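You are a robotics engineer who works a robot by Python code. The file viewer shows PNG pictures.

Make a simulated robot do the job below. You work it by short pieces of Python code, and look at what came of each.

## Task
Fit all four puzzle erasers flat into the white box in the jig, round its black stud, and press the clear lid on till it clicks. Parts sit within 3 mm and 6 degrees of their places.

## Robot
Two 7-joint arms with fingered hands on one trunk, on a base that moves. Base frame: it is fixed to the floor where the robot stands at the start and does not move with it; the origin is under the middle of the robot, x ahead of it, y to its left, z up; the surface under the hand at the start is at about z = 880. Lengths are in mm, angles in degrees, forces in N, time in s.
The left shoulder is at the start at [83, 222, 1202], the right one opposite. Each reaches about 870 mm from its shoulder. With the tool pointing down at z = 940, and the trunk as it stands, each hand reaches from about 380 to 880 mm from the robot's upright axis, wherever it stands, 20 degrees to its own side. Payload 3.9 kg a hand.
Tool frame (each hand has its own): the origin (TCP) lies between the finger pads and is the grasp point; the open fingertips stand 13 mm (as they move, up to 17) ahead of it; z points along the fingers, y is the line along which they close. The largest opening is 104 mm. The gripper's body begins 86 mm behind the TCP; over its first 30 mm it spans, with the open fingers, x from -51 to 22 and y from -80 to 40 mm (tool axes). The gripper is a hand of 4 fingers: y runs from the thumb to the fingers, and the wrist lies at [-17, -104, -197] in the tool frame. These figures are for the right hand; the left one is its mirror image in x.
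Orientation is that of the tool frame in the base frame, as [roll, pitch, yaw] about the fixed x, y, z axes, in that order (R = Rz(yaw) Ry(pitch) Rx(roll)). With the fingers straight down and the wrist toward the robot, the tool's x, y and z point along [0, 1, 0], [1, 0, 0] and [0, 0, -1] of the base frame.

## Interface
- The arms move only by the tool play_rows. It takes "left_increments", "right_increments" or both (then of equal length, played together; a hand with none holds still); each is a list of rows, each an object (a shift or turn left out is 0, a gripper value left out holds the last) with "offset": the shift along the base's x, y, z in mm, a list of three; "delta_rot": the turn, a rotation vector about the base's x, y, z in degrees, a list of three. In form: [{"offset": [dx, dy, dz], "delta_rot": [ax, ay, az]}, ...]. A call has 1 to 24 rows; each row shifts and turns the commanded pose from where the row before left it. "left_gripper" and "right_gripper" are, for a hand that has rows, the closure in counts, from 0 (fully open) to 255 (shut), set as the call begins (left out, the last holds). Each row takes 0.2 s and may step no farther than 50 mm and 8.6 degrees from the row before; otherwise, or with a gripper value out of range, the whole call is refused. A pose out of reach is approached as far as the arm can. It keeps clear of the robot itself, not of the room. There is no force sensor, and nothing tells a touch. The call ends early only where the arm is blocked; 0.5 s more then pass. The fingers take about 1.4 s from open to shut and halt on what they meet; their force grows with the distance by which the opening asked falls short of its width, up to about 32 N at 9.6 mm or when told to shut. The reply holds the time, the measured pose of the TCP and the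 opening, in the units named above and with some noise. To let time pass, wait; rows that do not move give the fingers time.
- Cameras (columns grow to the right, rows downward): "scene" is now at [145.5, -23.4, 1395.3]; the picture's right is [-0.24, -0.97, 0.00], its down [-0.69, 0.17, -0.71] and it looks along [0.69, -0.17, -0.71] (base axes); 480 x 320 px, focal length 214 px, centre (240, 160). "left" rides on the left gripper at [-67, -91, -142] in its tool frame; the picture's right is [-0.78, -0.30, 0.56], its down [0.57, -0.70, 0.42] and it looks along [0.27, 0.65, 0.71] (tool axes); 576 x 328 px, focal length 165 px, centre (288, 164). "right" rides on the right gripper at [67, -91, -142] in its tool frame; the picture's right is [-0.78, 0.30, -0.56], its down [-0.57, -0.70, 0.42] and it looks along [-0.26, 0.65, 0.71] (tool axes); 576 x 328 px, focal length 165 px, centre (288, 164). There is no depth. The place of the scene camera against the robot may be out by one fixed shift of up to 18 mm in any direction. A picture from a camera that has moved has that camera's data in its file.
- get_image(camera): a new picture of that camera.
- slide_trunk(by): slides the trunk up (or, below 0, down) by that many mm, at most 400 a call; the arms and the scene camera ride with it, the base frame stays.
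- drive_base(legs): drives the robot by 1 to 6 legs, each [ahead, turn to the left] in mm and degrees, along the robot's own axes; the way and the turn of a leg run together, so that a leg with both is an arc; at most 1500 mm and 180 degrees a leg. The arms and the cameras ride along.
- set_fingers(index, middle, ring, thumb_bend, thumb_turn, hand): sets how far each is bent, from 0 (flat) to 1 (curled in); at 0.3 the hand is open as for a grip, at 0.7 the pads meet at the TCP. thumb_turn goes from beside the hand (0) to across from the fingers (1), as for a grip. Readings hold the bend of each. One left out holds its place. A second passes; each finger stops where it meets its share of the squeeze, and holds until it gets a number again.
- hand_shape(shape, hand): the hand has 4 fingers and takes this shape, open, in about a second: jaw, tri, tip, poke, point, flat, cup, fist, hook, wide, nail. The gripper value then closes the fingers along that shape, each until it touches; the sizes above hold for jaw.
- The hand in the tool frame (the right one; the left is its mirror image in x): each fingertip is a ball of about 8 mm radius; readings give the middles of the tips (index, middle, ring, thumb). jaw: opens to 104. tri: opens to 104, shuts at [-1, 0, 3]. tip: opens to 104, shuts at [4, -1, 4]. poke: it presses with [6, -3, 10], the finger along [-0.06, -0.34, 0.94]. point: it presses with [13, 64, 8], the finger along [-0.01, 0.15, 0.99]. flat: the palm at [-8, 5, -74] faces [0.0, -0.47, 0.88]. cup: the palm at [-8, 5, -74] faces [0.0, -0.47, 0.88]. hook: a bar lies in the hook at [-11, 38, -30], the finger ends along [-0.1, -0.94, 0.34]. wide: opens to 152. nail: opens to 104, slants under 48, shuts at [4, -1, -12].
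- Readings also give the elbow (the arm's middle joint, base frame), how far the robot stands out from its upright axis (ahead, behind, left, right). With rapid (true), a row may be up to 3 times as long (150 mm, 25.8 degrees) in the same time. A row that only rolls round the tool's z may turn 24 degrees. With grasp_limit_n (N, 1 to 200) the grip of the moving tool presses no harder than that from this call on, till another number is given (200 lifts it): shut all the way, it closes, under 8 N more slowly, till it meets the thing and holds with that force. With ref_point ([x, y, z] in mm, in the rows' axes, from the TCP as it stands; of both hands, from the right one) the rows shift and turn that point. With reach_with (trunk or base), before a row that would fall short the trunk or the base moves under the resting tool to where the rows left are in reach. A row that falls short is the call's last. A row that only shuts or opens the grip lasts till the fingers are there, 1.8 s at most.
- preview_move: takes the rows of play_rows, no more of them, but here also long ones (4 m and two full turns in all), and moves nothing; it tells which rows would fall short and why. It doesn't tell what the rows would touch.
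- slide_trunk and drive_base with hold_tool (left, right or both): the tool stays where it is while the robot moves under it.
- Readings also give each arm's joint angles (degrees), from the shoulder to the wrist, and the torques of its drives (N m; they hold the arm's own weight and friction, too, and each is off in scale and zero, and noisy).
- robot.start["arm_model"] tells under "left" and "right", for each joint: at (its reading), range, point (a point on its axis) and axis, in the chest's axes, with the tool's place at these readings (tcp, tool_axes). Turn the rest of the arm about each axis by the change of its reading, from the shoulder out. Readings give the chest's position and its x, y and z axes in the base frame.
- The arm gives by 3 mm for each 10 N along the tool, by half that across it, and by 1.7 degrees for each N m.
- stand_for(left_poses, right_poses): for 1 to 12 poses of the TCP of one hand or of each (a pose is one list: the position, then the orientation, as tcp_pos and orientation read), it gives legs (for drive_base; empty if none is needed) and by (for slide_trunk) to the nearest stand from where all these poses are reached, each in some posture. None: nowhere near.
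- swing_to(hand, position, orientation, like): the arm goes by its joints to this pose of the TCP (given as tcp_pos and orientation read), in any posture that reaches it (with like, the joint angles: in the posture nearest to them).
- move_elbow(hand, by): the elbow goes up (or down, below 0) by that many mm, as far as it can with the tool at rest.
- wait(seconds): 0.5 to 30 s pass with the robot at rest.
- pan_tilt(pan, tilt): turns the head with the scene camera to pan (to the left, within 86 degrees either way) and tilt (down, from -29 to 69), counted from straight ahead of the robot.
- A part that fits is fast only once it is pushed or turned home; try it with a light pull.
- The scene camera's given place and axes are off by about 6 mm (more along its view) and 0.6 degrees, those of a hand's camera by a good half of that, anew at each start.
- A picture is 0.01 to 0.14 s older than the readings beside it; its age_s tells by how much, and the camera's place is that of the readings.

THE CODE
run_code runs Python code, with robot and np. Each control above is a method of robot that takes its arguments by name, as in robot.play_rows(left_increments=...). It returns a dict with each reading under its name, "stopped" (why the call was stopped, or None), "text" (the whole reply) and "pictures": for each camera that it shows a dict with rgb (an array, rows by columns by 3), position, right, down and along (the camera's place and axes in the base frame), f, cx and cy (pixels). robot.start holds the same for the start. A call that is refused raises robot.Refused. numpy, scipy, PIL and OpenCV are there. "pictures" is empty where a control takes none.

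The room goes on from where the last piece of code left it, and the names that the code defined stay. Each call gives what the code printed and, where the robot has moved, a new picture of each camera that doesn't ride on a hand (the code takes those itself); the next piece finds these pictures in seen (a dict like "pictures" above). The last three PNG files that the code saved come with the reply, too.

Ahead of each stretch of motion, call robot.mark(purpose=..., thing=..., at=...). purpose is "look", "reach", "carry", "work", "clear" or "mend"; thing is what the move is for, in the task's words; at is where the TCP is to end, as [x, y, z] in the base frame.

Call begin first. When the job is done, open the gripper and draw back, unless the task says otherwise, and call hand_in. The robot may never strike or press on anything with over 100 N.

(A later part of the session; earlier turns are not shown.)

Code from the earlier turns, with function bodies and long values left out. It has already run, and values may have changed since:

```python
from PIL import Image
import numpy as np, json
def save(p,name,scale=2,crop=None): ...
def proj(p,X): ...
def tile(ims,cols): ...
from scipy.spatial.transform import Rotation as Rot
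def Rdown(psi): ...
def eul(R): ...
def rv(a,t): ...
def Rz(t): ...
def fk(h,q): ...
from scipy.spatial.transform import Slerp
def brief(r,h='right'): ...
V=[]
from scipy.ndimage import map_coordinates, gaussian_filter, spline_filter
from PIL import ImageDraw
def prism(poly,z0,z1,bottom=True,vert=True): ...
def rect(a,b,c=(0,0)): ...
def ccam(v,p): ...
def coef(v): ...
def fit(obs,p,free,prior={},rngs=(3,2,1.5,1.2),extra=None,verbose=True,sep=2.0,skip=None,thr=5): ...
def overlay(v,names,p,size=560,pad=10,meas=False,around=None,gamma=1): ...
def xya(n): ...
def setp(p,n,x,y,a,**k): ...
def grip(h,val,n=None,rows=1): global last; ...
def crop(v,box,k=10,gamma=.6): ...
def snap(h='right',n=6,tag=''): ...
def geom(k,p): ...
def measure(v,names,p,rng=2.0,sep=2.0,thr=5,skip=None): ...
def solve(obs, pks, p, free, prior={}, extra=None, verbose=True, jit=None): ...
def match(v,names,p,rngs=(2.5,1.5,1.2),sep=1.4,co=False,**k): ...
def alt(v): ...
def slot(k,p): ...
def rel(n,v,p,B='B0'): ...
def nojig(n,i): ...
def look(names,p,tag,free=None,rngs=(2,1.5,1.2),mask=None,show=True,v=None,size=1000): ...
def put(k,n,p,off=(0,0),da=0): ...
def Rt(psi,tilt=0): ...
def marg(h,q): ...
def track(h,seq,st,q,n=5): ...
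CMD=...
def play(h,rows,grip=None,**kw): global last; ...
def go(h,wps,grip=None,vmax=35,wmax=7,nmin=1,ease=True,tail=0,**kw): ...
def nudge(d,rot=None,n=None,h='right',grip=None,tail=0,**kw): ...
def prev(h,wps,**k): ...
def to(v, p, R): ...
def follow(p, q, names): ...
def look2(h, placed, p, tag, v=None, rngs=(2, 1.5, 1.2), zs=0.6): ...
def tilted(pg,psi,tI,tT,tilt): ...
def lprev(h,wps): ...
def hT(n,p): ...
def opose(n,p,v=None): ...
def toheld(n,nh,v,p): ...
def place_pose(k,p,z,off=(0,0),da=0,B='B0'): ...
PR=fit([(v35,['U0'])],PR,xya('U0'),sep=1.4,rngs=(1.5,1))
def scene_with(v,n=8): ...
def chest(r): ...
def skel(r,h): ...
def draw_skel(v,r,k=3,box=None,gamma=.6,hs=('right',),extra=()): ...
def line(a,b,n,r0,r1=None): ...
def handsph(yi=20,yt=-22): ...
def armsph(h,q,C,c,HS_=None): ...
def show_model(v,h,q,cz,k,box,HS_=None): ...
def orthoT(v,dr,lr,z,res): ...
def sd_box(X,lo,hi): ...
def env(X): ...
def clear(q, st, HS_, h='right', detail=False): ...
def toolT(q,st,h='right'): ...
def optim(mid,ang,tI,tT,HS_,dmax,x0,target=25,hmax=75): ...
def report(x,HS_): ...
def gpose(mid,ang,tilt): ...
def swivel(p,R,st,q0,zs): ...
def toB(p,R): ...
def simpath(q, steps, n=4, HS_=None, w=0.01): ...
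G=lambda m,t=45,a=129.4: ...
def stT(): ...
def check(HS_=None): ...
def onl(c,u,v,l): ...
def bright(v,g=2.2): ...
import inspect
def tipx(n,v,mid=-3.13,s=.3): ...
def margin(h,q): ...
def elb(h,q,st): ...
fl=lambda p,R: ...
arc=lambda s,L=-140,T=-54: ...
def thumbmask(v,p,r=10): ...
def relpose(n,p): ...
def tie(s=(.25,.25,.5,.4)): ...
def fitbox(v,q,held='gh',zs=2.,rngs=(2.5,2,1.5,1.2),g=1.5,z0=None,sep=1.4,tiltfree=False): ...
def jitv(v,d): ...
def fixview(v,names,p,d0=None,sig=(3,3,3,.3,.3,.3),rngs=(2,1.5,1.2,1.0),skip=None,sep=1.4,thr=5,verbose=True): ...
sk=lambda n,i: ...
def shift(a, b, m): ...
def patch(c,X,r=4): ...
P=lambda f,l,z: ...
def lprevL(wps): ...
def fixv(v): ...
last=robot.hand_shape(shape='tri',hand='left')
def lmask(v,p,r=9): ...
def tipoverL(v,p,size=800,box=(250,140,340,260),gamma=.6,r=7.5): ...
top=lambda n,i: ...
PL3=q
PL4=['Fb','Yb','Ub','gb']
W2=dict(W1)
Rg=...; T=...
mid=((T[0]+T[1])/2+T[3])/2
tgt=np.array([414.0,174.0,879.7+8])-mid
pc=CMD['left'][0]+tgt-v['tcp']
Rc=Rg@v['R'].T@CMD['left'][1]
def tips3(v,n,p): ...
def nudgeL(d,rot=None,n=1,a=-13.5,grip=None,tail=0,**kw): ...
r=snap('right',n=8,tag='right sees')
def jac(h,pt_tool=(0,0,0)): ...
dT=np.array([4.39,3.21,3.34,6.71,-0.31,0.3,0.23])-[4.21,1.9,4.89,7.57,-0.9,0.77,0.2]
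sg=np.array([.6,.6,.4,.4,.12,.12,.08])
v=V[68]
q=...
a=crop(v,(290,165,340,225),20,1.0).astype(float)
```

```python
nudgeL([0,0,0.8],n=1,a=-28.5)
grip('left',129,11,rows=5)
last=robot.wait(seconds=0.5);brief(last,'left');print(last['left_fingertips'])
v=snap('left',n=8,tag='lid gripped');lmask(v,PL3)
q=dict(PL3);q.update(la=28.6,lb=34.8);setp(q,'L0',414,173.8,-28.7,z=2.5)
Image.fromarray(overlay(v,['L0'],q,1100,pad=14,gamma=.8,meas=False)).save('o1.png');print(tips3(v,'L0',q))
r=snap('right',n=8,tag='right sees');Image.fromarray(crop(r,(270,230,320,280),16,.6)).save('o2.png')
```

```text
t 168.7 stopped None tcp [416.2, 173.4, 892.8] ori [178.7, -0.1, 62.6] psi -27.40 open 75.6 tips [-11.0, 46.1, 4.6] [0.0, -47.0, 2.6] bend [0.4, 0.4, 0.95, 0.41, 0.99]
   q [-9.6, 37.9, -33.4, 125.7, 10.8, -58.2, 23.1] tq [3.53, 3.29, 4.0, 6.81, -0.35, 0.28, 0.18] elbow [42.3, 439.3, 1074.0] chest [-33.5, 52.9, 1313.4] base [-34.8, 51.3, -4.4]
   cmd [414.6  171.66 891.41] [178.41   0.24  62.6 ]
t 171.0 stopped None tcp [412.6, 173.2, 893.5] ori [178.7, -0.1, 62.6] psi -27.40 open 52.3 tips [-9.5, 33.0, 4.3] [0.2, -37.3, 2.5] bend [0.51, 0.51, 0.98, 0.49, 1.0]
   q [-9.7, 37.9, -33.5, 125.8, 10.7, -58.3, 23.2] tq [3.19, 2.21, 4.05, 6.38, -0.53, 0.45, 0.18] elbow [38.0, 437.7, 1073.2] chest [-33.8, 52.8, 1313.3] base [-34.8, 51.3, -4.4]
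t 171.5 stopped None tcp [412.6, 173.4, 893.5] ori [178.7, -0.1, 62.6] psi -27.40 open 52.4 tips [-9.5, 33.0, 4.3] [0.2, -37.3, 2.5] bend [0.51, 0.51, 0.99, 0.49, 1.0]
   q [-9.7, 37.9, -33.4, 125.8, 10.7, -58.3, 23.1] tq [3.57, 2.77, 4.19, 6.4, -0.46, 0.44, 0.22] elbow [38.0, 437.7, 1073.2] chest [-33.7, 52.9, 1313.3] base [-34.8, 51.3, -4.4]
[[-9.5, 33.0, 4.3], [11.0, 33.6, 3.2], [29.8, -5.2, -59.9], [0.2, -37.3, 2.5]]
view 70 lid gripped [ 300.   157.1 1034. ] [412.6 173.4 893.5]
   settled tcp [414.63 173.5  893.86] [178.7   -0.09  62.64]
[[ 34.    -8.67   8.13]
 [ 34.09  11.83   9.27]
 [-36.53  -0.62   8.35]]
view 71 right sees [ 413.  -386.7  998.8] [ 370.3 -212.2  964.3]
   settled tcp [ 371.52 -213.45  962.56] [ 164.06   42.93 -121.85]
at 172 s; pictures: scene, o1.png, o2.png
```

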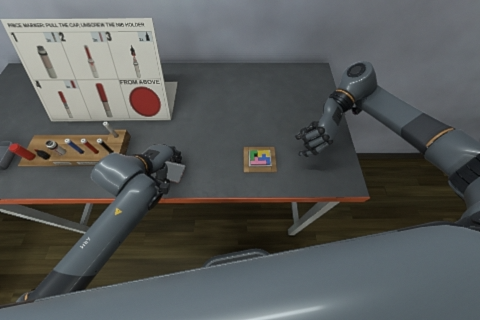

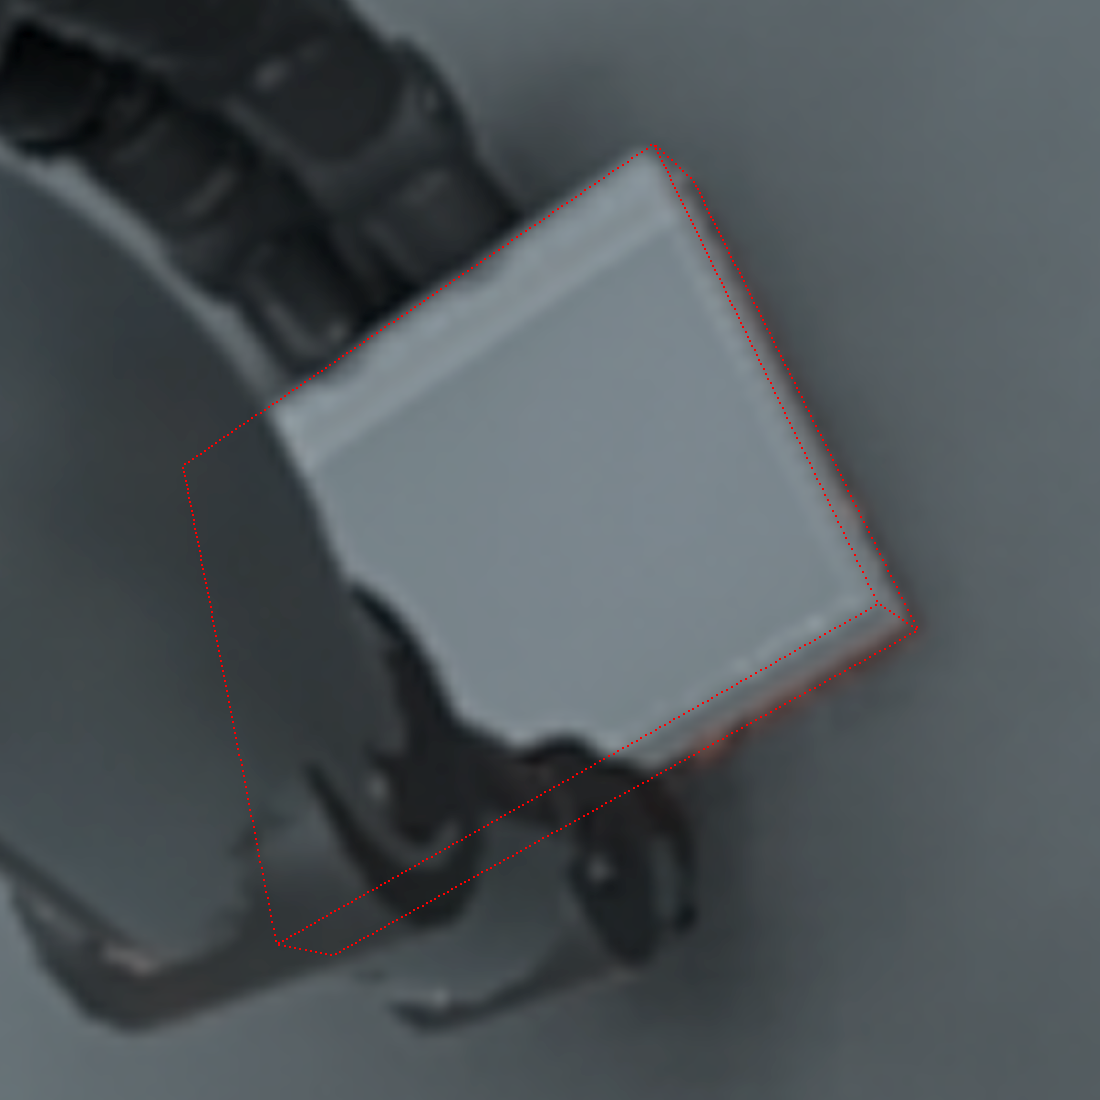

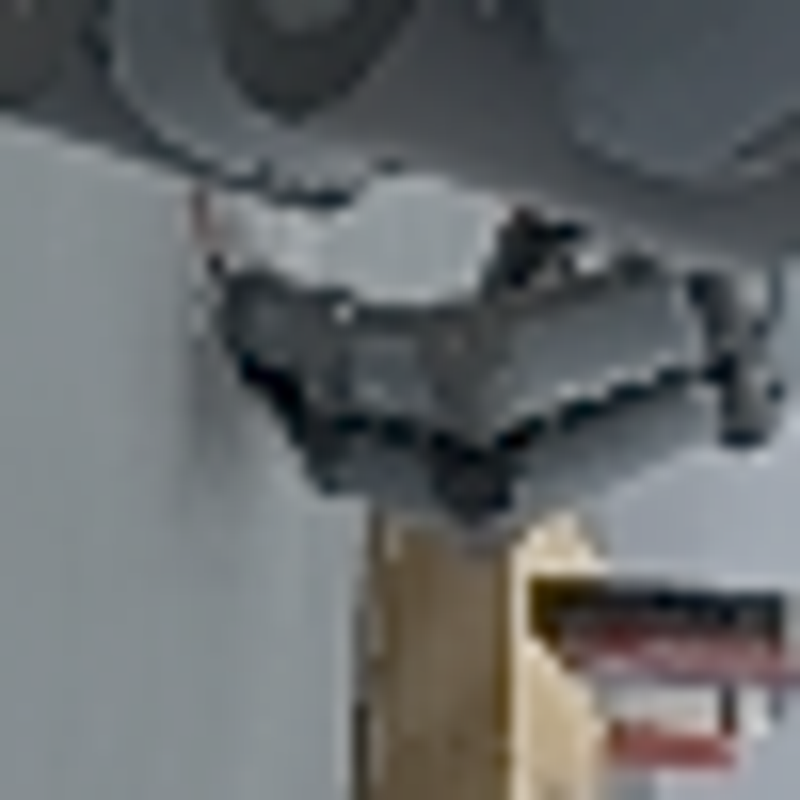

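```python
robot.mark(purpose='carry',thing='clear lid',at=[391,-103,903])
play('left',[dict(offset=[0,0,float(z)]) for z in (3,6,8,8)]+[dict(offset=[0,0,0])])
print(last['left_fingertips'])
v=snap('left',n=10,tag='lid lifted');lmask(v,PL3)
PH=dict(q);toheld('L0','Lh',V[70],PH)
Image.fromarray(overlay(v,['Lh'],PH,1100,pad=14,gamma=.8,meas=False)).save('o1.png');print(tips3(v,'Lh',PH))
r=snap('right',n=8,tag='right sees');Image.fromarray(crop(r,(270,230,320,280),16,.6)).save('o2.png')
```

```text
t 172.6 stopped None tcp [412.9, 174.4, 916.4] ori [178.6, -0.1, 62.6] psi -27.40 open 52.5 tips [-9.5, 33.0, 4.3] [0.2, -37.3, 2.5] bend [0.51, 0.51, 0.99, 0.49, 1.0]
   q [-9.4, 39.0, -32.2, 129.5, 12.1, -61.5, 23.5] tq [5.25, 2.95, 4.88, 7.73, -0.64, 0.62, 0.28] elbow [45.4, 441.7, 1078.9] chest [-33.4, 52.9, 1313.3] base [-34.8, 51.3, -4.4]
   cmd [414.6  171.66 916.41] [178.41   0.24  62.6 ]
[[-9.5, 33.0, 4.3], [11.0, 33.6, 3.2], [29.8, -5.2, -59.9], [0.2, -37.3, 2.5]]
view 72 lid lifted [ 298.4  158.  1056.5] [412.9 174.4 916.4]
   settled tcp [413.28 174.64 916.59] [178.57  -0.1   62.82]
[[ 34.    -8.67   8.13]
 [ 34.09  11.83   9.27]
 [-36.53  -0.62   8.35]]
view 73 right sees [ 413.3 -386.7  998.7] [ 370.5 -212.2  964.2]
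   settled tcp [ 371.79 -213.45  962.48] [ 164.04   42.93 -121.86]
at 173 s; pictures: scene, o1.png, o2.png
```

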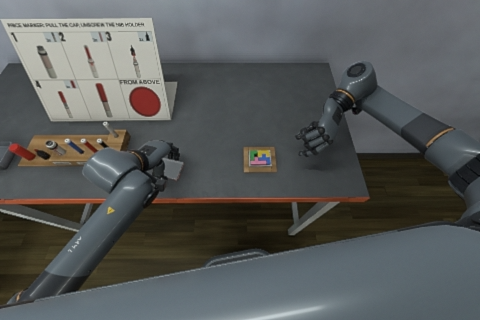

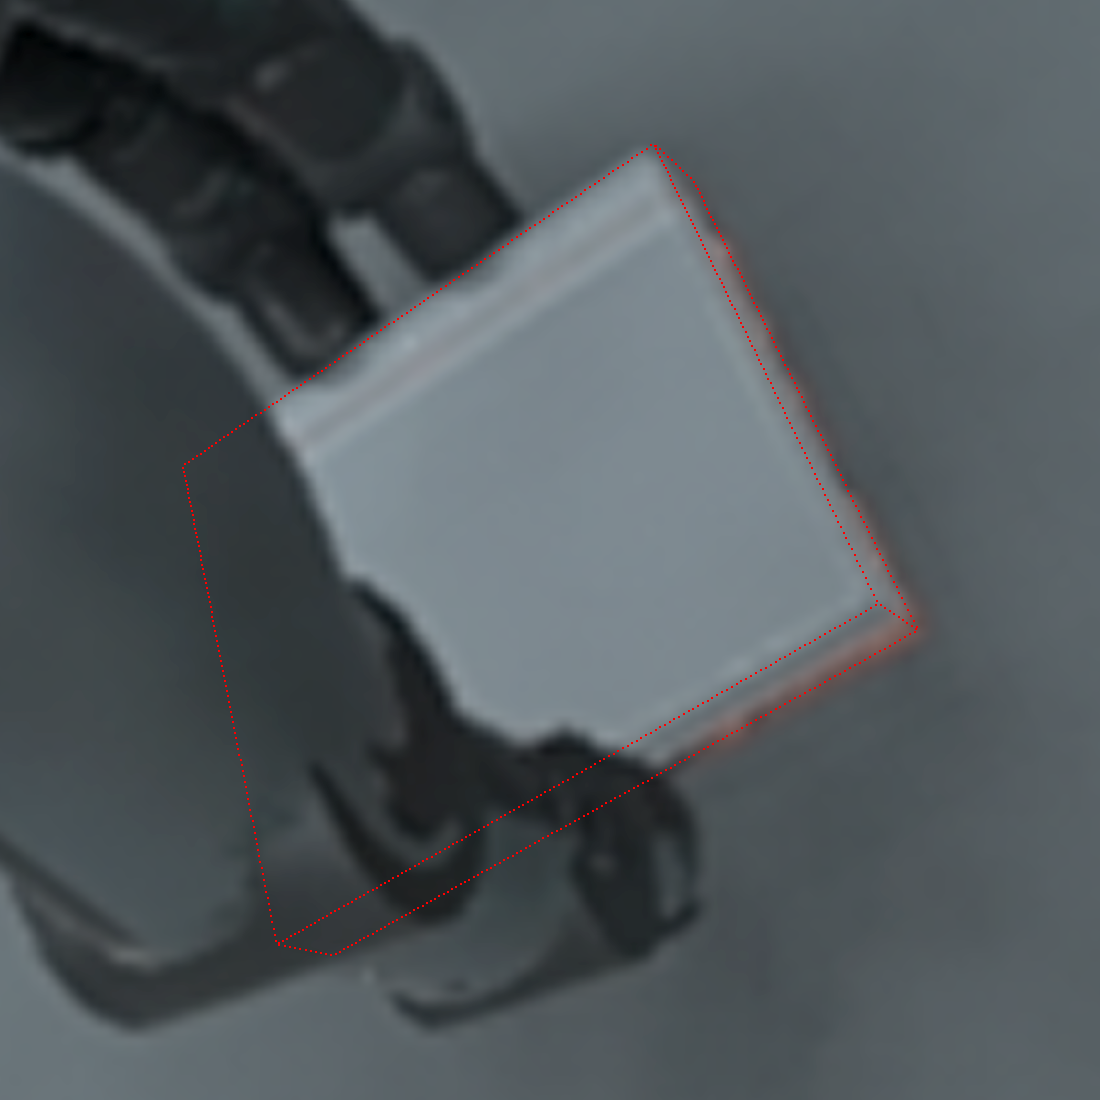

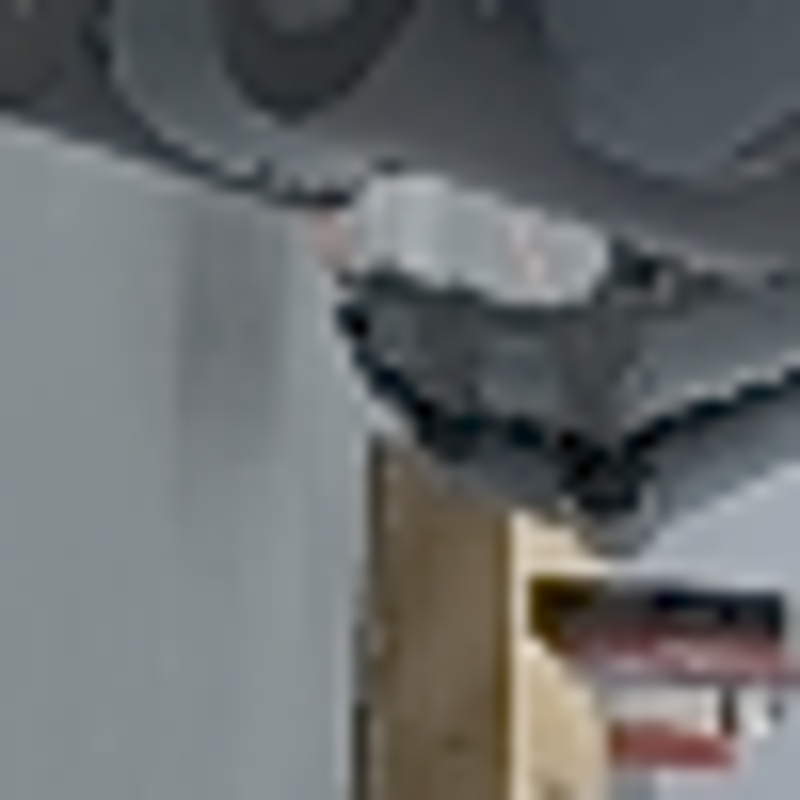

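```python
def lidpose(p,xy,a,z):
    n='Lh';Rl=Rot.from_rotvec([p[n+'.rx'],p[n+'.ry'],0],degrees=True).as_matrix()@Rz(p[n+'.a']);M=Rz(a)@Rl.T
    return np.array([*xy,p['zt']+z])-M@np.array([p[n+'.x'],p[n+'.y'],p[n+'.z']]),M@hT(n,p).T
def toL(v,p,R): return CMD['left'][0]+(np.array(p)-v['tcp']),R@v['R'].T@CMD['left'][1]
v=V[72]
c=np.array([390.9,-103.3])+Rz(-13)[:2,:2]@[0,72]
pw,Rw=toL(v,*lidpose(PH,c,-13,42));print(pw,eul(Rw))
lprevL([(pw,Rw)])
go('left',[(0.6*CMD['left'][0]+0.4*pw+[0,0,8],Slerp([0,1],Rot.from_matrix([CMD['left'][1],Rw]))(0.4).as_matrix()),(pw,Rw)],vmax=28,tail=1)
v=snap('left',n=10,tag='lid near box');lmask(v,PL3)
W3=dict(W2);W3.update({k:x for k,x in PH.items() if k.startswith('Lh') or k in('la','lb','lh')})
Image.fromarray(overlay(v,['Lh','B0']+PL4,W3,1200,pad=4,gamma=.8,meas=False)).save('o1.png')
save(v,'o2.png',2)
```

```text
[409.10483768 -36.2379515  933.17579724] [np.float64(178.54574900496755), np.float64(0.24936001631366123), np.float64(78.12234483431756)]
every row is in reach
left fingertips at the last pose, as now bent (base frame): [[439.0, -52.0, 930.0], [443.0, -31.0, 930.0], [408.0, -4.0, 993.0], [373.0, -28.0, 930.0]]
t 175.1 stopped None tcp [406.2, -35.4, 933.8] ori [178.7, 0.1, 78.1] psi -11.90 open 52.5 tips [-9.5, 33.0, 4.3] [0.2, -37.3, 2.5] bend [0.51, 0.51, 0.99, 0.49, 1.0]
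   q [13.0, 11.0, -58.5, 109.1, -14.9, -83.9, 55.9] tq [7.17, -5.37, 3.52, 8.38, -0.88, 0.49, 0.13] elbow [139.8, 291.9, 1034.8] chest [-33.5, 52.8, 1313.1] base [-34.8, 51.3, -4.4]
   cmd [409.1  -36.24 933.18] [178.55   0.25  78.12]
view 74 lid near box [ 302.3  -81.5 1075.1] [406.2 -35.4 933.8]
   settled tcp [408.05 -35.31 934.63] [178.79   0.08  78.19]
at 175 s; pictures: scene, o1.png, o2.png
```

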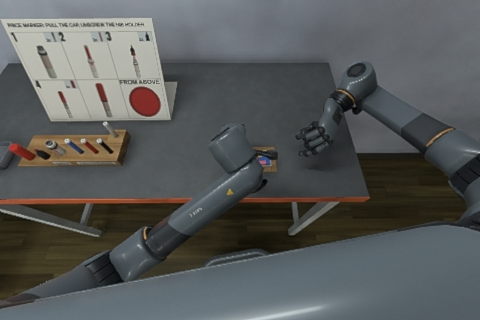

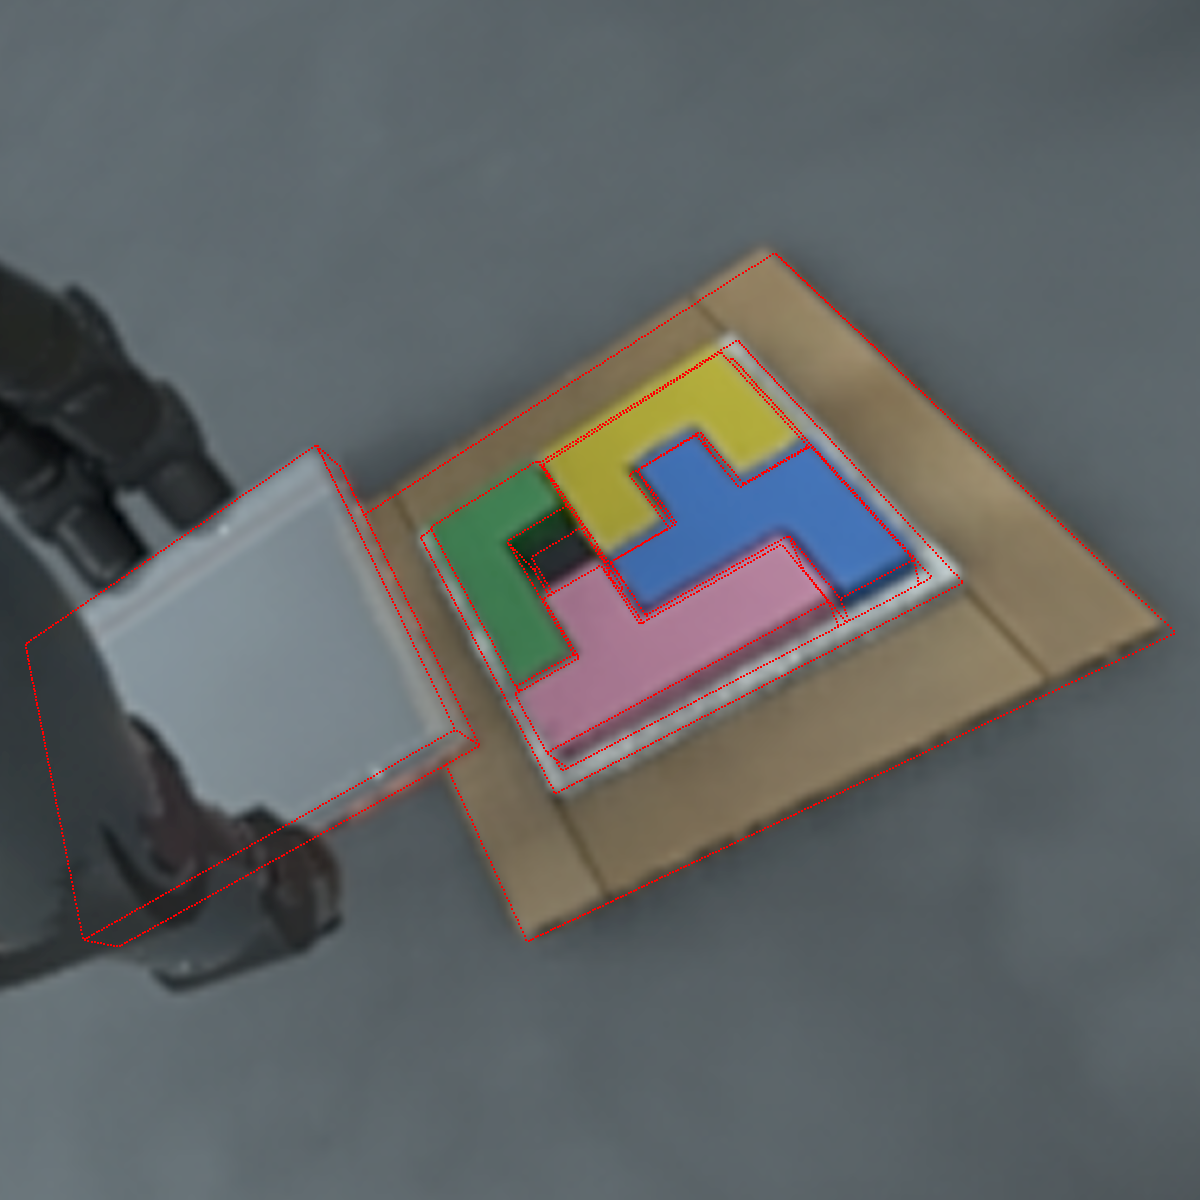

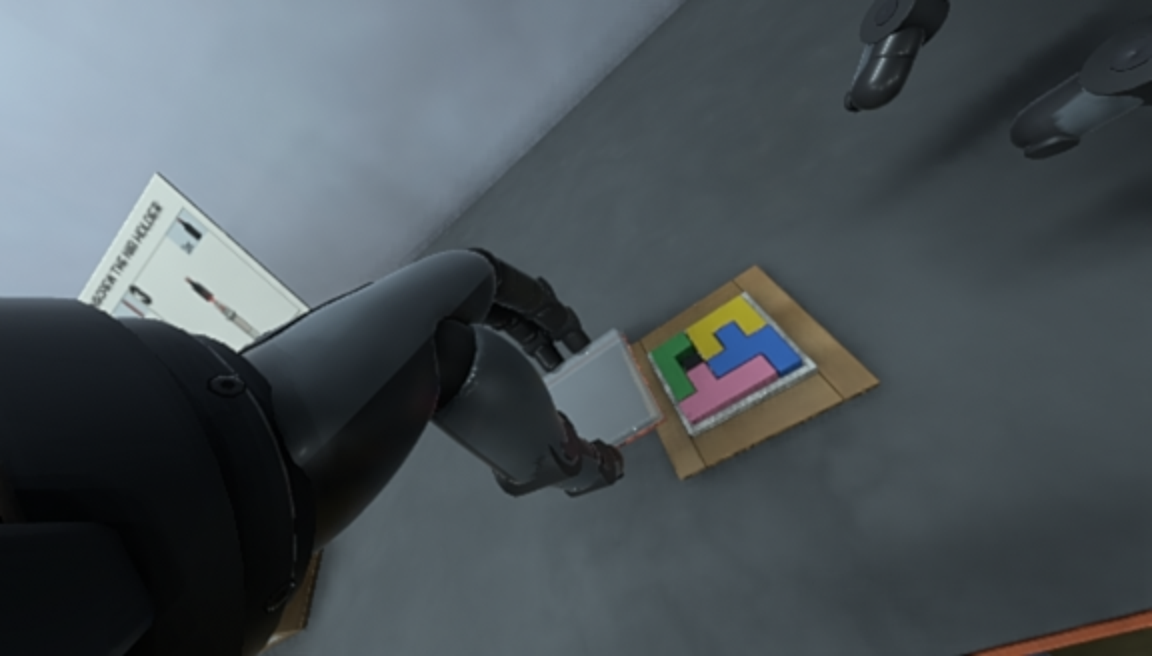

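```python
_geomB=geom
def geom(k,p):
    if k=='J':return np.array(prism(rect(p['ja'],p['jb']),0,p['hj'],False,False),float),np.array([[[-p['ja'],-p['jb'],0],[p['ja'],p['jb'],p['hj']-.1]]],float)
    if k=='B':
        sg,bx=_geomB(k,p);sg=sg.copy();sg[8:12]=[[0,0,-5],[0.01,0,-5]];return sg,bx[:5]
    return _geomB(k,p)
v=V[74];q=dict(W3);q['B0.z']=2.;setp(q,'J0',q['B0.x'],q['B0.y'],-13.5,z=2.)
q2=dict(q);q2['B0.x']+=1.5;q2['B0.a']+=1.0;q=follow(q,q2,PL4)
for n in PL4:q[n+'.z']=4.4
q['J0.x']+=1.5
def ztie(q):return [(q[n+'.z']-q['B0.z']-2.4)/.3 for n in PL4[:1]]+[(q[n+'.z']-q['Fb.z'])/.03 for n in PL4[1:]]+[(q['J0.z']-q['B0.z'])/.05]
nmAll=['B0','J0']+PL4+['Lh']
keys=sum([xya(n)+[n+'.z'] for n in ['B0','J0']+PL4],[])
def relprior(q):
    return np.concatenate([ztie(q)]+[(relpose(n,q)[[0,1,3]]-[*slot(n[0],q)[:2],0])/[1,1,1.5] for n in PL4])
q=fit([(v,nmAll)],q,keys,{'B0.z':(2,2)},rngs=(2.5,2,1.5,1.2,1),sep=1.2,extra=relprior,skip=lambda n,i:n=='Lh')
print({n:(relpose(n,q)-[*slot(n[0],q),0]).round(2).tolist() for n in PL4},relpose('J0',q).round(2))
Q74=q
Image.fromarray(overlay(v,nmAll,q,1300,pad=6,gamma=.8,meas=True,around=['B0'])).save('o1.png')
```

```text
B0.x=391.27(0.06) B0.y=-103.36(0.05) B0.a=-12.89(0.10) B0.z=1.58(0.13) J0.x=392.11(0.04) J0.y=-102.94(0.05) J0.a=-13.24(0.05) J0.z=1.55(0.13) Fb.x=381.43(0.15) Fb.y=-116.87(0.12) Fb.a=-12.66(0.48) Fb.z=4.10(0.29) Yb.x=376.87(0.12) Yb.y=-92.34(0.11) Yb.a=-11.87(0.20) Yb.z=4.10(0.29) Ub.x=401.61(0.20) Ub.y=-118.19(0.16) Ub.a=-12.67(0.48) Ub.z=4.10(0.29) gb.x=405.03(0.23) gb.y=-83.81(0.09) gb.a=-12.98(0.48) gb.z=4.10(0.29)
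rms [(687, 0.16)]
{'Fb': [-0.31, -0.33, 2.52, 0.23], 'Yb': [-0.2, 0.01, 2.52, 1.02], 'Ub': [-0.4, 0.38, 2.52, 0.21], 'gb': [-0.35, 0.2, 2.52, -0.09]} [ 0.72  0.59 -0.03 -0.35]
at 175 s; pictures: o1.png
```

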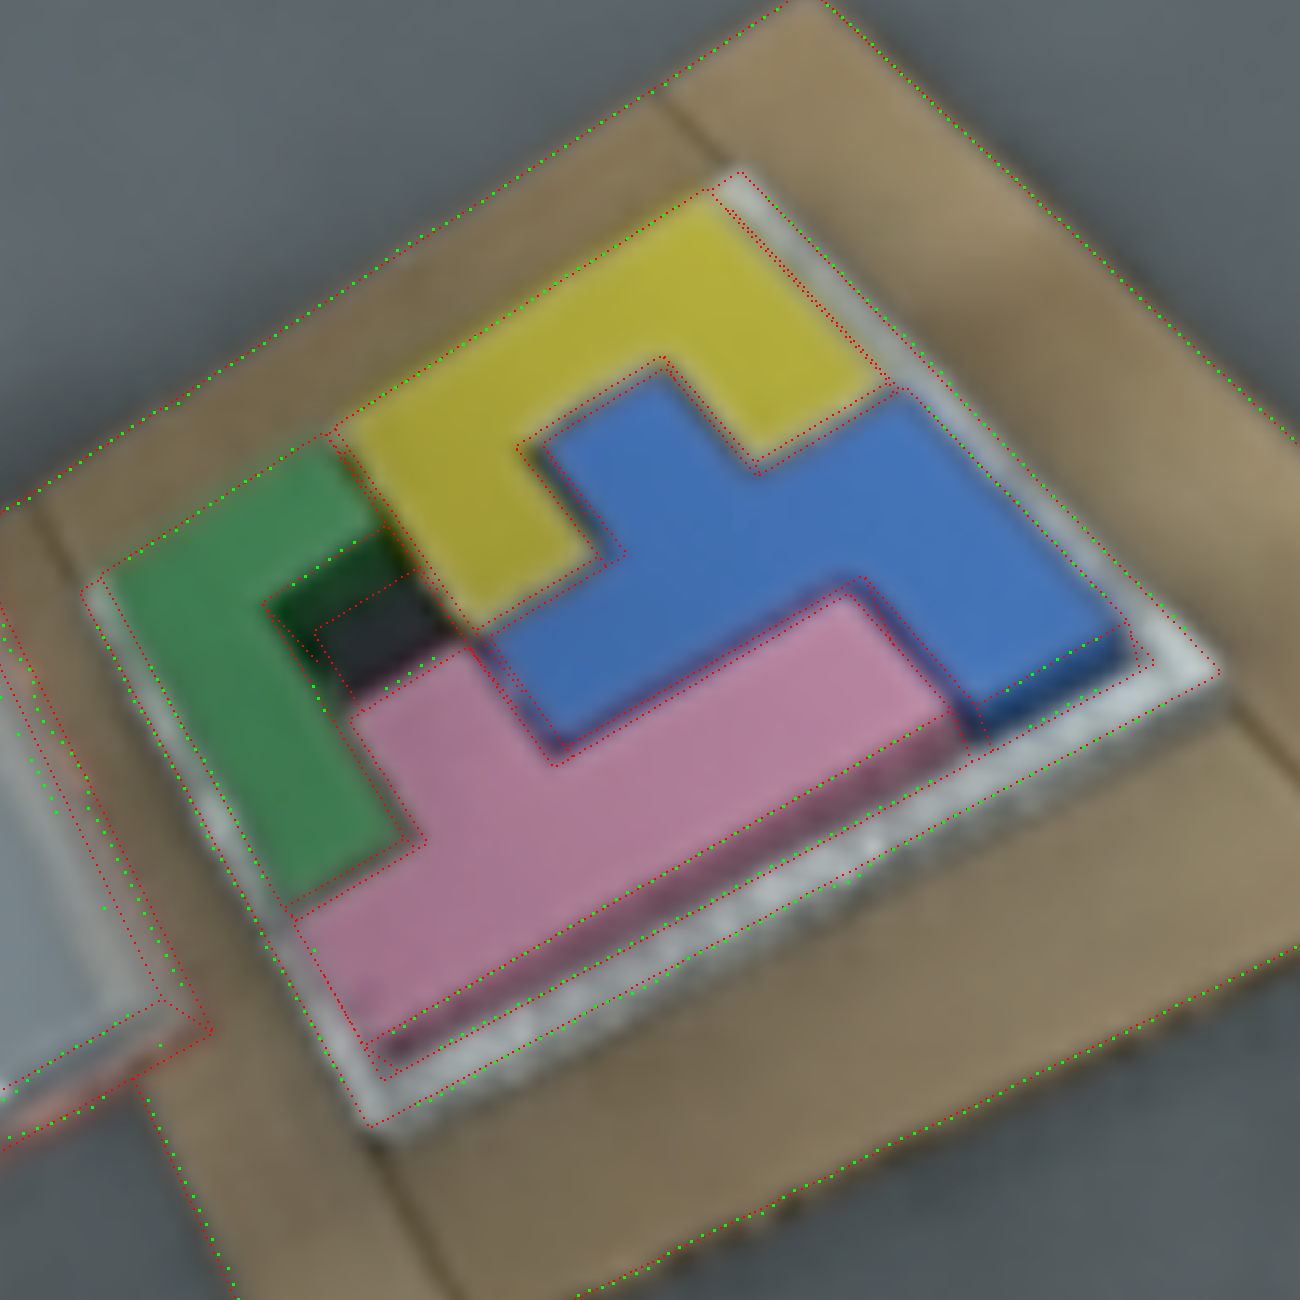

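```python
def profile(v,n,p,A,B_,w=5):
    # mean colour profile across the projected edge A-B (object frame), + is to the picture-left normal
    c=ccam(v,p);R,t=opose(n,p,v);a,b=proj(c,[t+R@np.array(A,float),t+R@np.array(B_,float)]);d=(b-a)/np.linalg.norm(b-a);N=np.array([-d[1],d[0]])
    o=proj(c,t+R@np.array([0,0,A[2]]))[0];N*=np.sign((a-o)@N)
    ts=np.arange(-w,w+.01,.1);s=np.linspace(0,1,40);pts=a+s[:,None,None]*(b-a)+ts[None,:,None]*N
    return ts,np.stack([map_coordinates(cf,[pts[...,1]-.5,pts[...,0]-.5],order=3,prefilter=False,mode='nearest').mean(0) for cf in coef(v)],1),N
import io
def plot(curves,W_=420,H_=300,lo=40,hi=150,marks=()):
    im=Image.new('RGB',(W_,H_),'white');d=ImageDraw.Draw(im)
    ts,pr=curves;X=lambda t:(t-ts[0])/(ts[-1]-ts[0])*W_
    for t in range(int(ts[0]),int(ts[-1])+1):d.line([X(t),0,X(t),H_],fill=(0,0,0) if t==0 else (220,220,220))
    for m in marks:d.line([X(m),0,X(m),H_],fill=(255,0,255))
    for k,col in enumerate(('red','green','blue')):d.line([(X(t),H_-(y-lo)/(hi-lo)*H_) for t,y in zip(ts,pr[:,k])],fill=col)
    return np.array(im)
ims=[]
for k,n,p in ((65,'L0',dict(PL3,la=28.6,lb=34.8)),(70,'Lh',PH),(72,'Lh',PH),(74,'Lh',PH)):
    v=V[k];a,b,h=p['la'],p['lb'],p['lh']
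    for A,B_ in (((a,-32,h),(a,-19,h)),((20,-b,h),(-20,-b,h)),((-a,-30,h),(-a,-12,h))):
        ts,pr,N=profile(v,n,p,A,B_,6);c=ccam(v,p);R,t=opose(n,p,v);M=(np.array(A)+B_)/2
        mb=(proj(c,t+R@(M-[0,0,h]))-proj(c,t+R@M))[0]@N
        ims.append(plot((ts,pr),lo=25,hi=125,marks=[mb]))
Image.fromarray(tile(ims,3)).save('o1.png')
print({k:round(float(x),2) for k,x in PH.items() if k.startswith('Lh') and np.isscalar(x)})
```

```text
{'Lh.x': -0.7, 'Lh.y': -0.03, 'Lh.a': -1.34, 'Lh.z': -11.7, 'Lh.rx': 0.0, 'Lh.ry': 0.0}
at 175 s; pictures: o1.png
```

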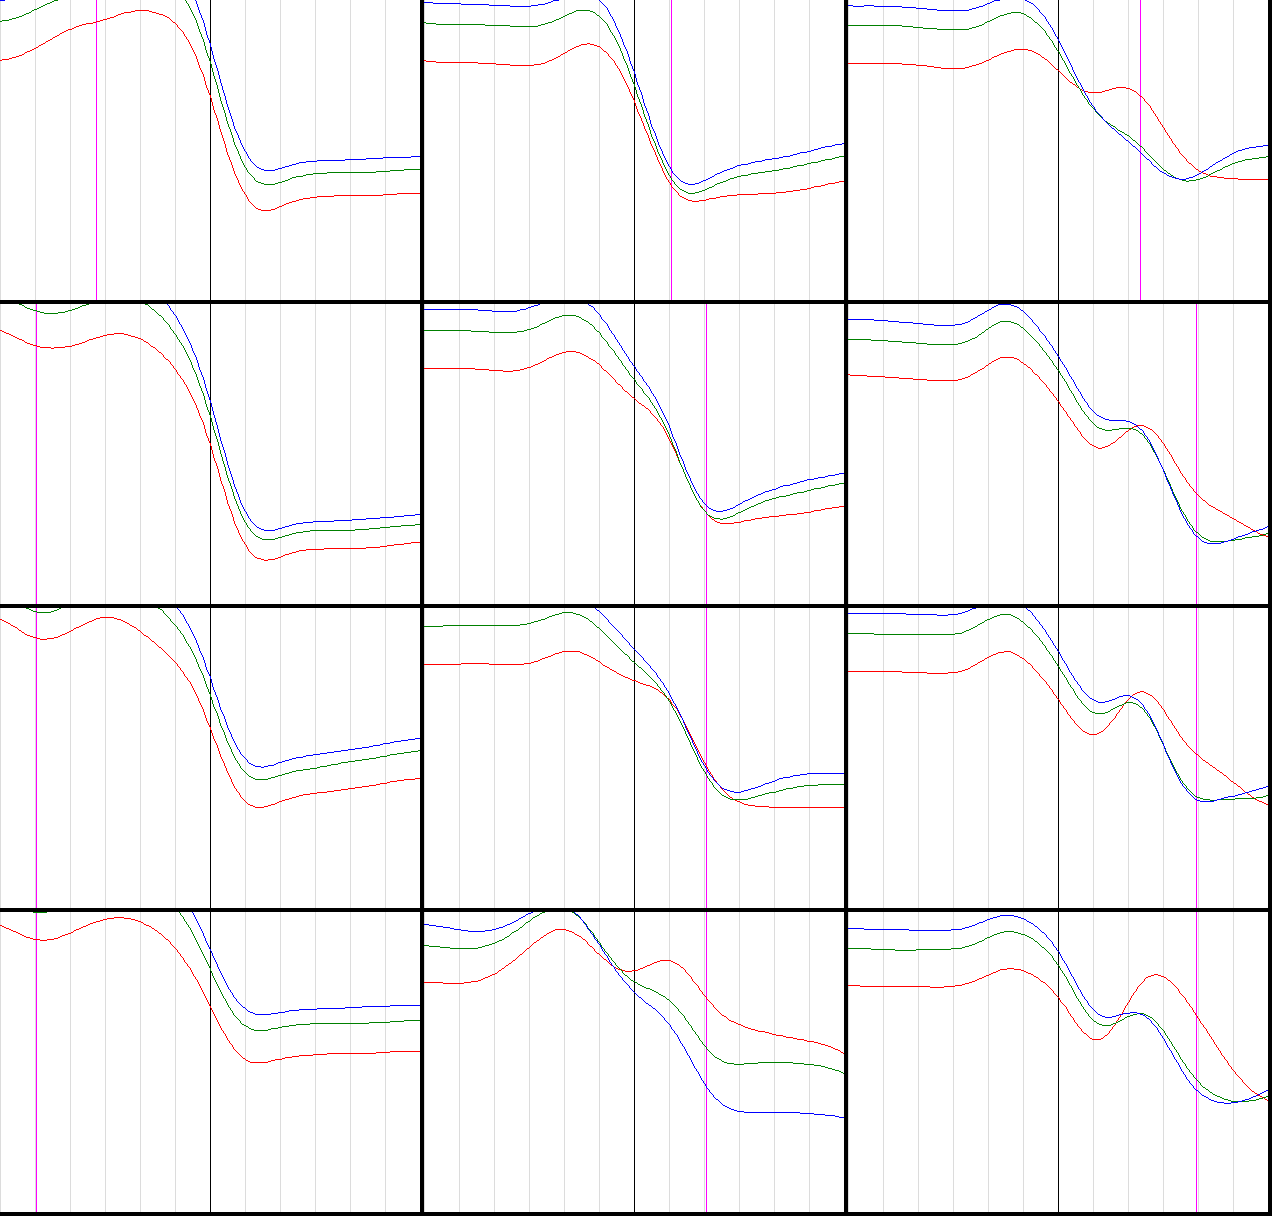

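```python
Q74['Lh.y']=0.35
v=V[74];Rb,tb=opose('B0',Q74);c=(tb+Rb@[-0.45,-0.05,0])[:2]
pw,Rw=toL(v,*lidpose(Q74,c,-12.7,Q74['B0.z']+22));print(pw,eul(Rw),CMD['left'][0])
p0=CMD['left'][0];mid_=np.array([*(0.2*p0[:2]+0.8*pw[:2]),pw[2]+9])
go('left',[(mid_,Rw),(pw,Rw)],vmax=18,tail=2)
v=snap('left',n=10,tag='lid over box');lmask(v,PL3)
Image.fromarray(overlay(v,nmAll,Q74,1200,pad=4,gamma=.8,meas=False)).save('o1.png')
r=snap('right',n=10,tag='right sees');Image.fromarray(crop(r,(222,178,292,268),14,.7)).save('o2.png')
save(v,'o3.png',2)
```

```text
[ 392.49146308 -104.71165998  913.48936844] [np.float64(178.4601835409678), np.float64(0.08399590276444545), np.float64(78.56943884722568)] [409.10483768 -36.2379515  933.17579724]
t 177.0 stopped None tcp [392.6, -104.2, 913.2] ori [178.7, 0.0, 78.6] psi -11.40 open 52.4 tips [-9.5, 33.0, 4.3] [0.2, -37.3, 2.5] bend [0.51, 0.51, 0.99, 0.48, 1.0]
   q [21.9, 5.6, -67.9, 97.5, -13.5, -84.5, 68.3] tq [7.98, -6.04, 4.39, 8.09, -1.05, 0.41, 0.2] elbow [175.5, 256.3, 1045.0] chest [-33.2, 52.8, 1313.3] base [-34.8, 51.3, -4.4]
   cmd [ 392.49 -104.71  913.49] [178.46   0.08  78.57]
view 75 lid over box [ 285.4 -149.9 1054. ] [ 392.6 -104.2  913.2]
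   settled tcp [ 390.6  -102.34  913.57] [178.88  -0.09  78.69]
view 76 right sees [ 413.4 -386.7  998.6] [ 370.7 -212.2  964.1]
   settled tcp [ 371.9  -213.44  962.42] [ 164.03   42.93 -121.87]
at 177 s; pictures: scene, o1.png, o2.png, o3.png
```

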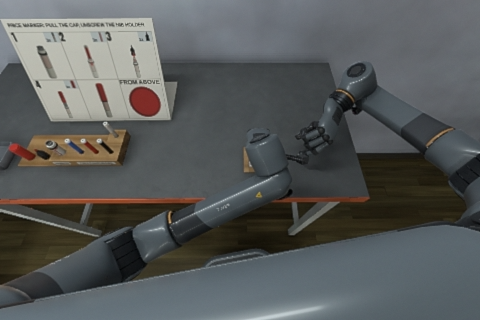

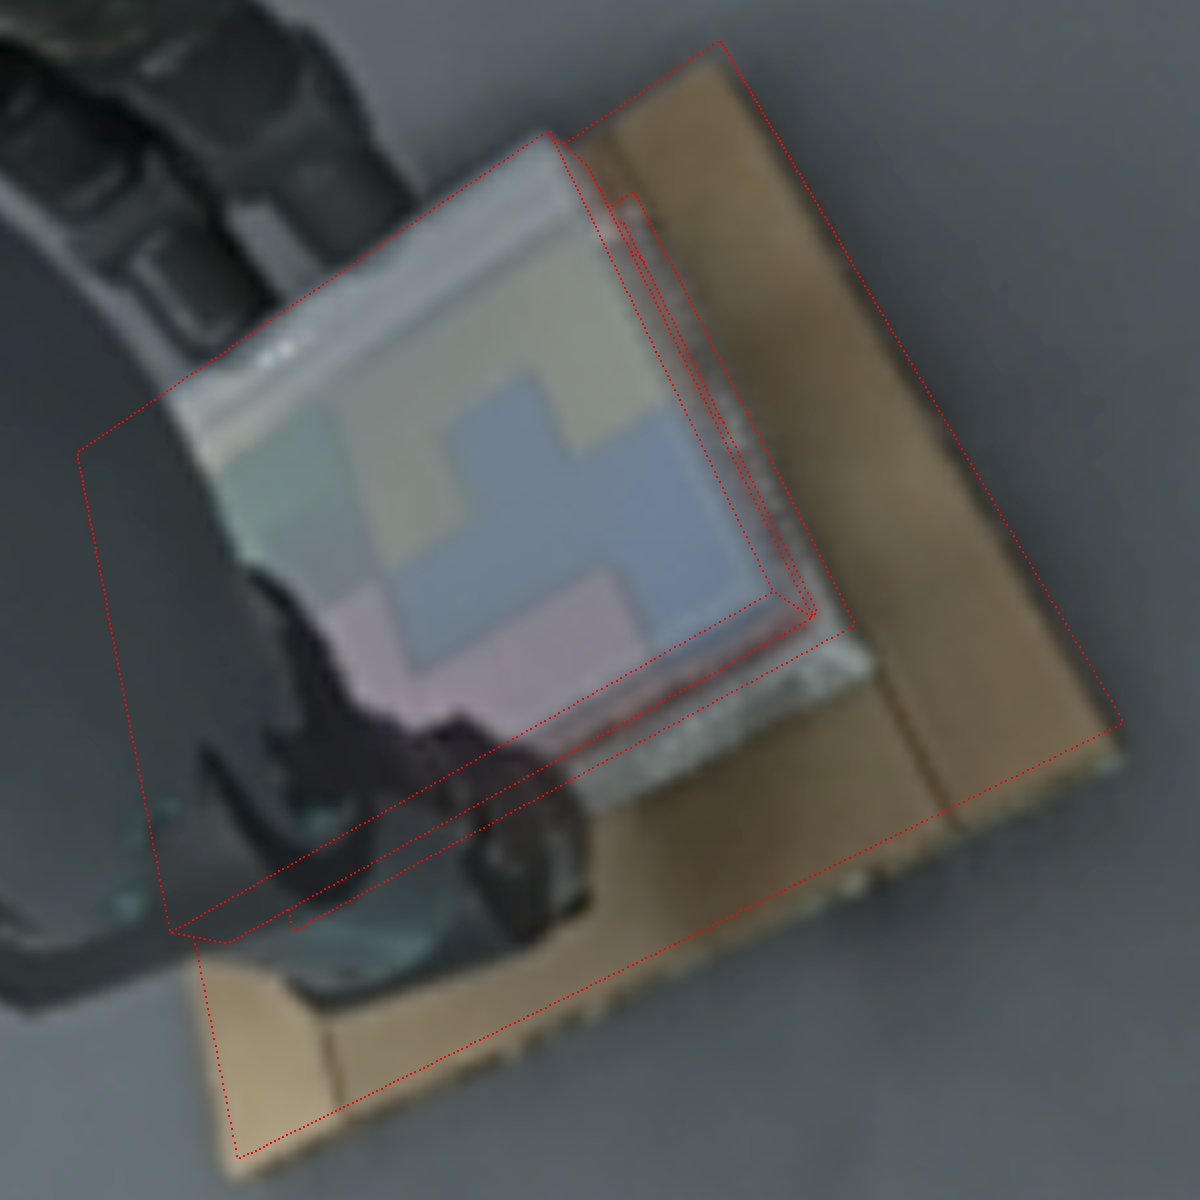

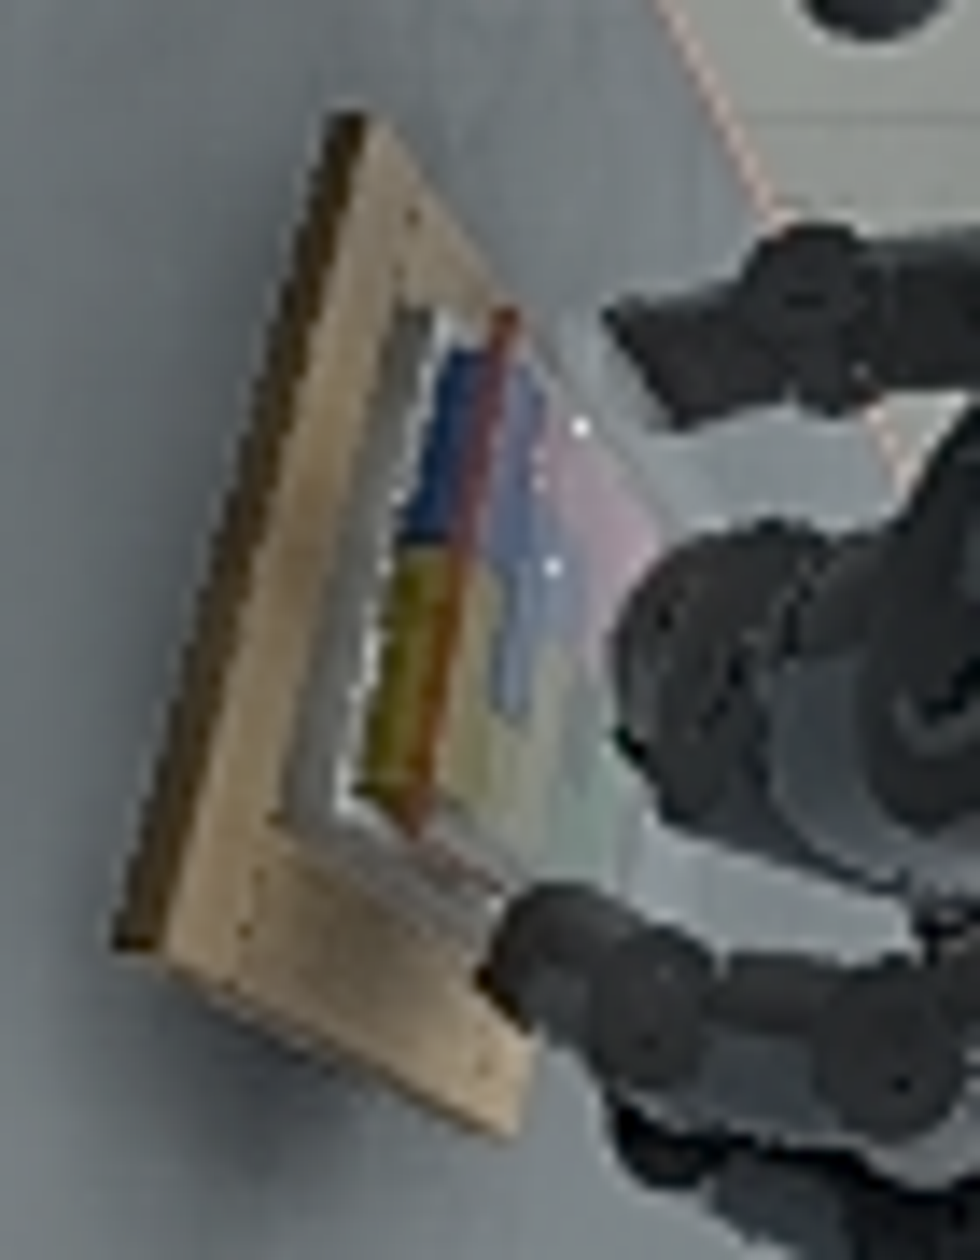

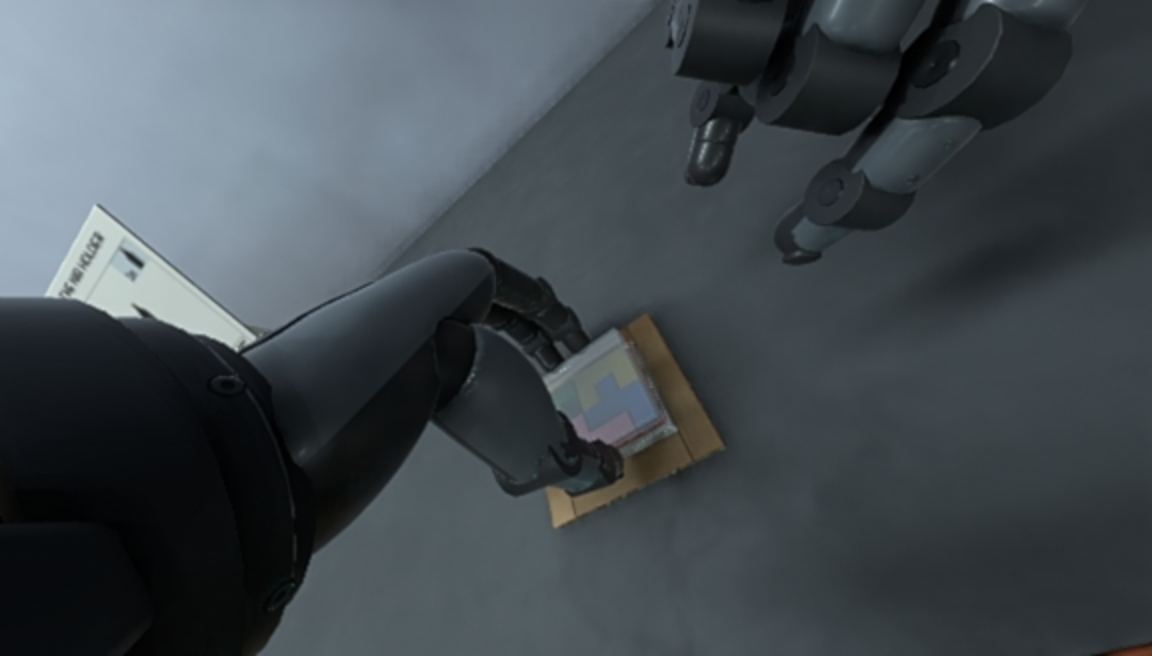

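```python
def lidrel(w,p,pr=True):
    Rb,tb=opose('B0',p);R,t=opose('Lh',p,w);d=Rb.T@(t-tb)-[-0.45,-0.05,0];a=Rot.from_matrix(Rb.T@R).as_rotvec(degrees=True)
    if pr:print('lid off erasers (far,left,up)',d.round(2),'rot',a.round(2))
    return d,a
def lidworld(w,p):
    R,t=opose('Lh',p,w);q=dict(p);a=np.degrees(np.arctan2(R[1,0],R[0,0]));r_=Rot.from_matrix(R@Rz(-a)).as_rotvec(degrees=True);setp(q,'L1',t[0],t[1],a,z=t[2]-p['zt'],rx=r_[0],ry=r_[1]);return q
v=V[75];v['mask'][:,:290]=np.where(np.arange(328)[:,None]>248,0,v['mask'][:,:290])
vb=bright(v,1.5)
w,d=fixview(vb,nmAll,Q74,[1.8,-1.5,0,0,0,0],skip=lambda n,i:n!='J0',rngs=(2.5,2,1.5,1.2,1));lidrel(w,Q74)
W75=w;d75=d
rb=bright(V[73],1.5);thumbmask(rb,PR,8)
wr,dr=fixview(rb,['B0','J0']+PL4,Q74,[0,0,-1,0,0,0],rngs=(2.5,2,1.5,1.2,1),sep=1.2)
r=V[76];wr2=dict(wr);wr2['rgb']=bright(r,1.5)['rgb'];wr2.pop('_c',None)
q=lidworld(w,Q74)
Image.fromarray(tile([overlay(w,['B0','J0']+PL4,Q74,900,pad=2,gamma=.9),overlay(w,['Lh'],Q74,900,pad=4,gamma=.9)],2)).save('o1.png')
Image.fromarray(tile([overlay(wr,['B0','J0']+PL4,Q74,900,pad=-4,gamma=.9),overlay(wr2,['B0','J0','L1']+PL4,q,900,pad=-4,gamma=.9)],2)).save('o2.png')
```

```text
jit [ 0.86 -2.04  0.2   0.09  0.02  0.03] sd [0.1  0.08 0.23 0.18 0.23 0.08] 161 rms 0.13 cost 8.5
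lid off erasers (far,left,up) [ 0.12 -0.55 20.84] rot [0.09 0.22 0.27]
jit [ 1.93 -3.2   1.27 -0.03 -0.22  0.03] sd [0.37 0.57 0.46 0.14 0.12 0.16] 249 rms 0.33 cost 52.8
at 177 s; pictures: o1.png, o2.png
```

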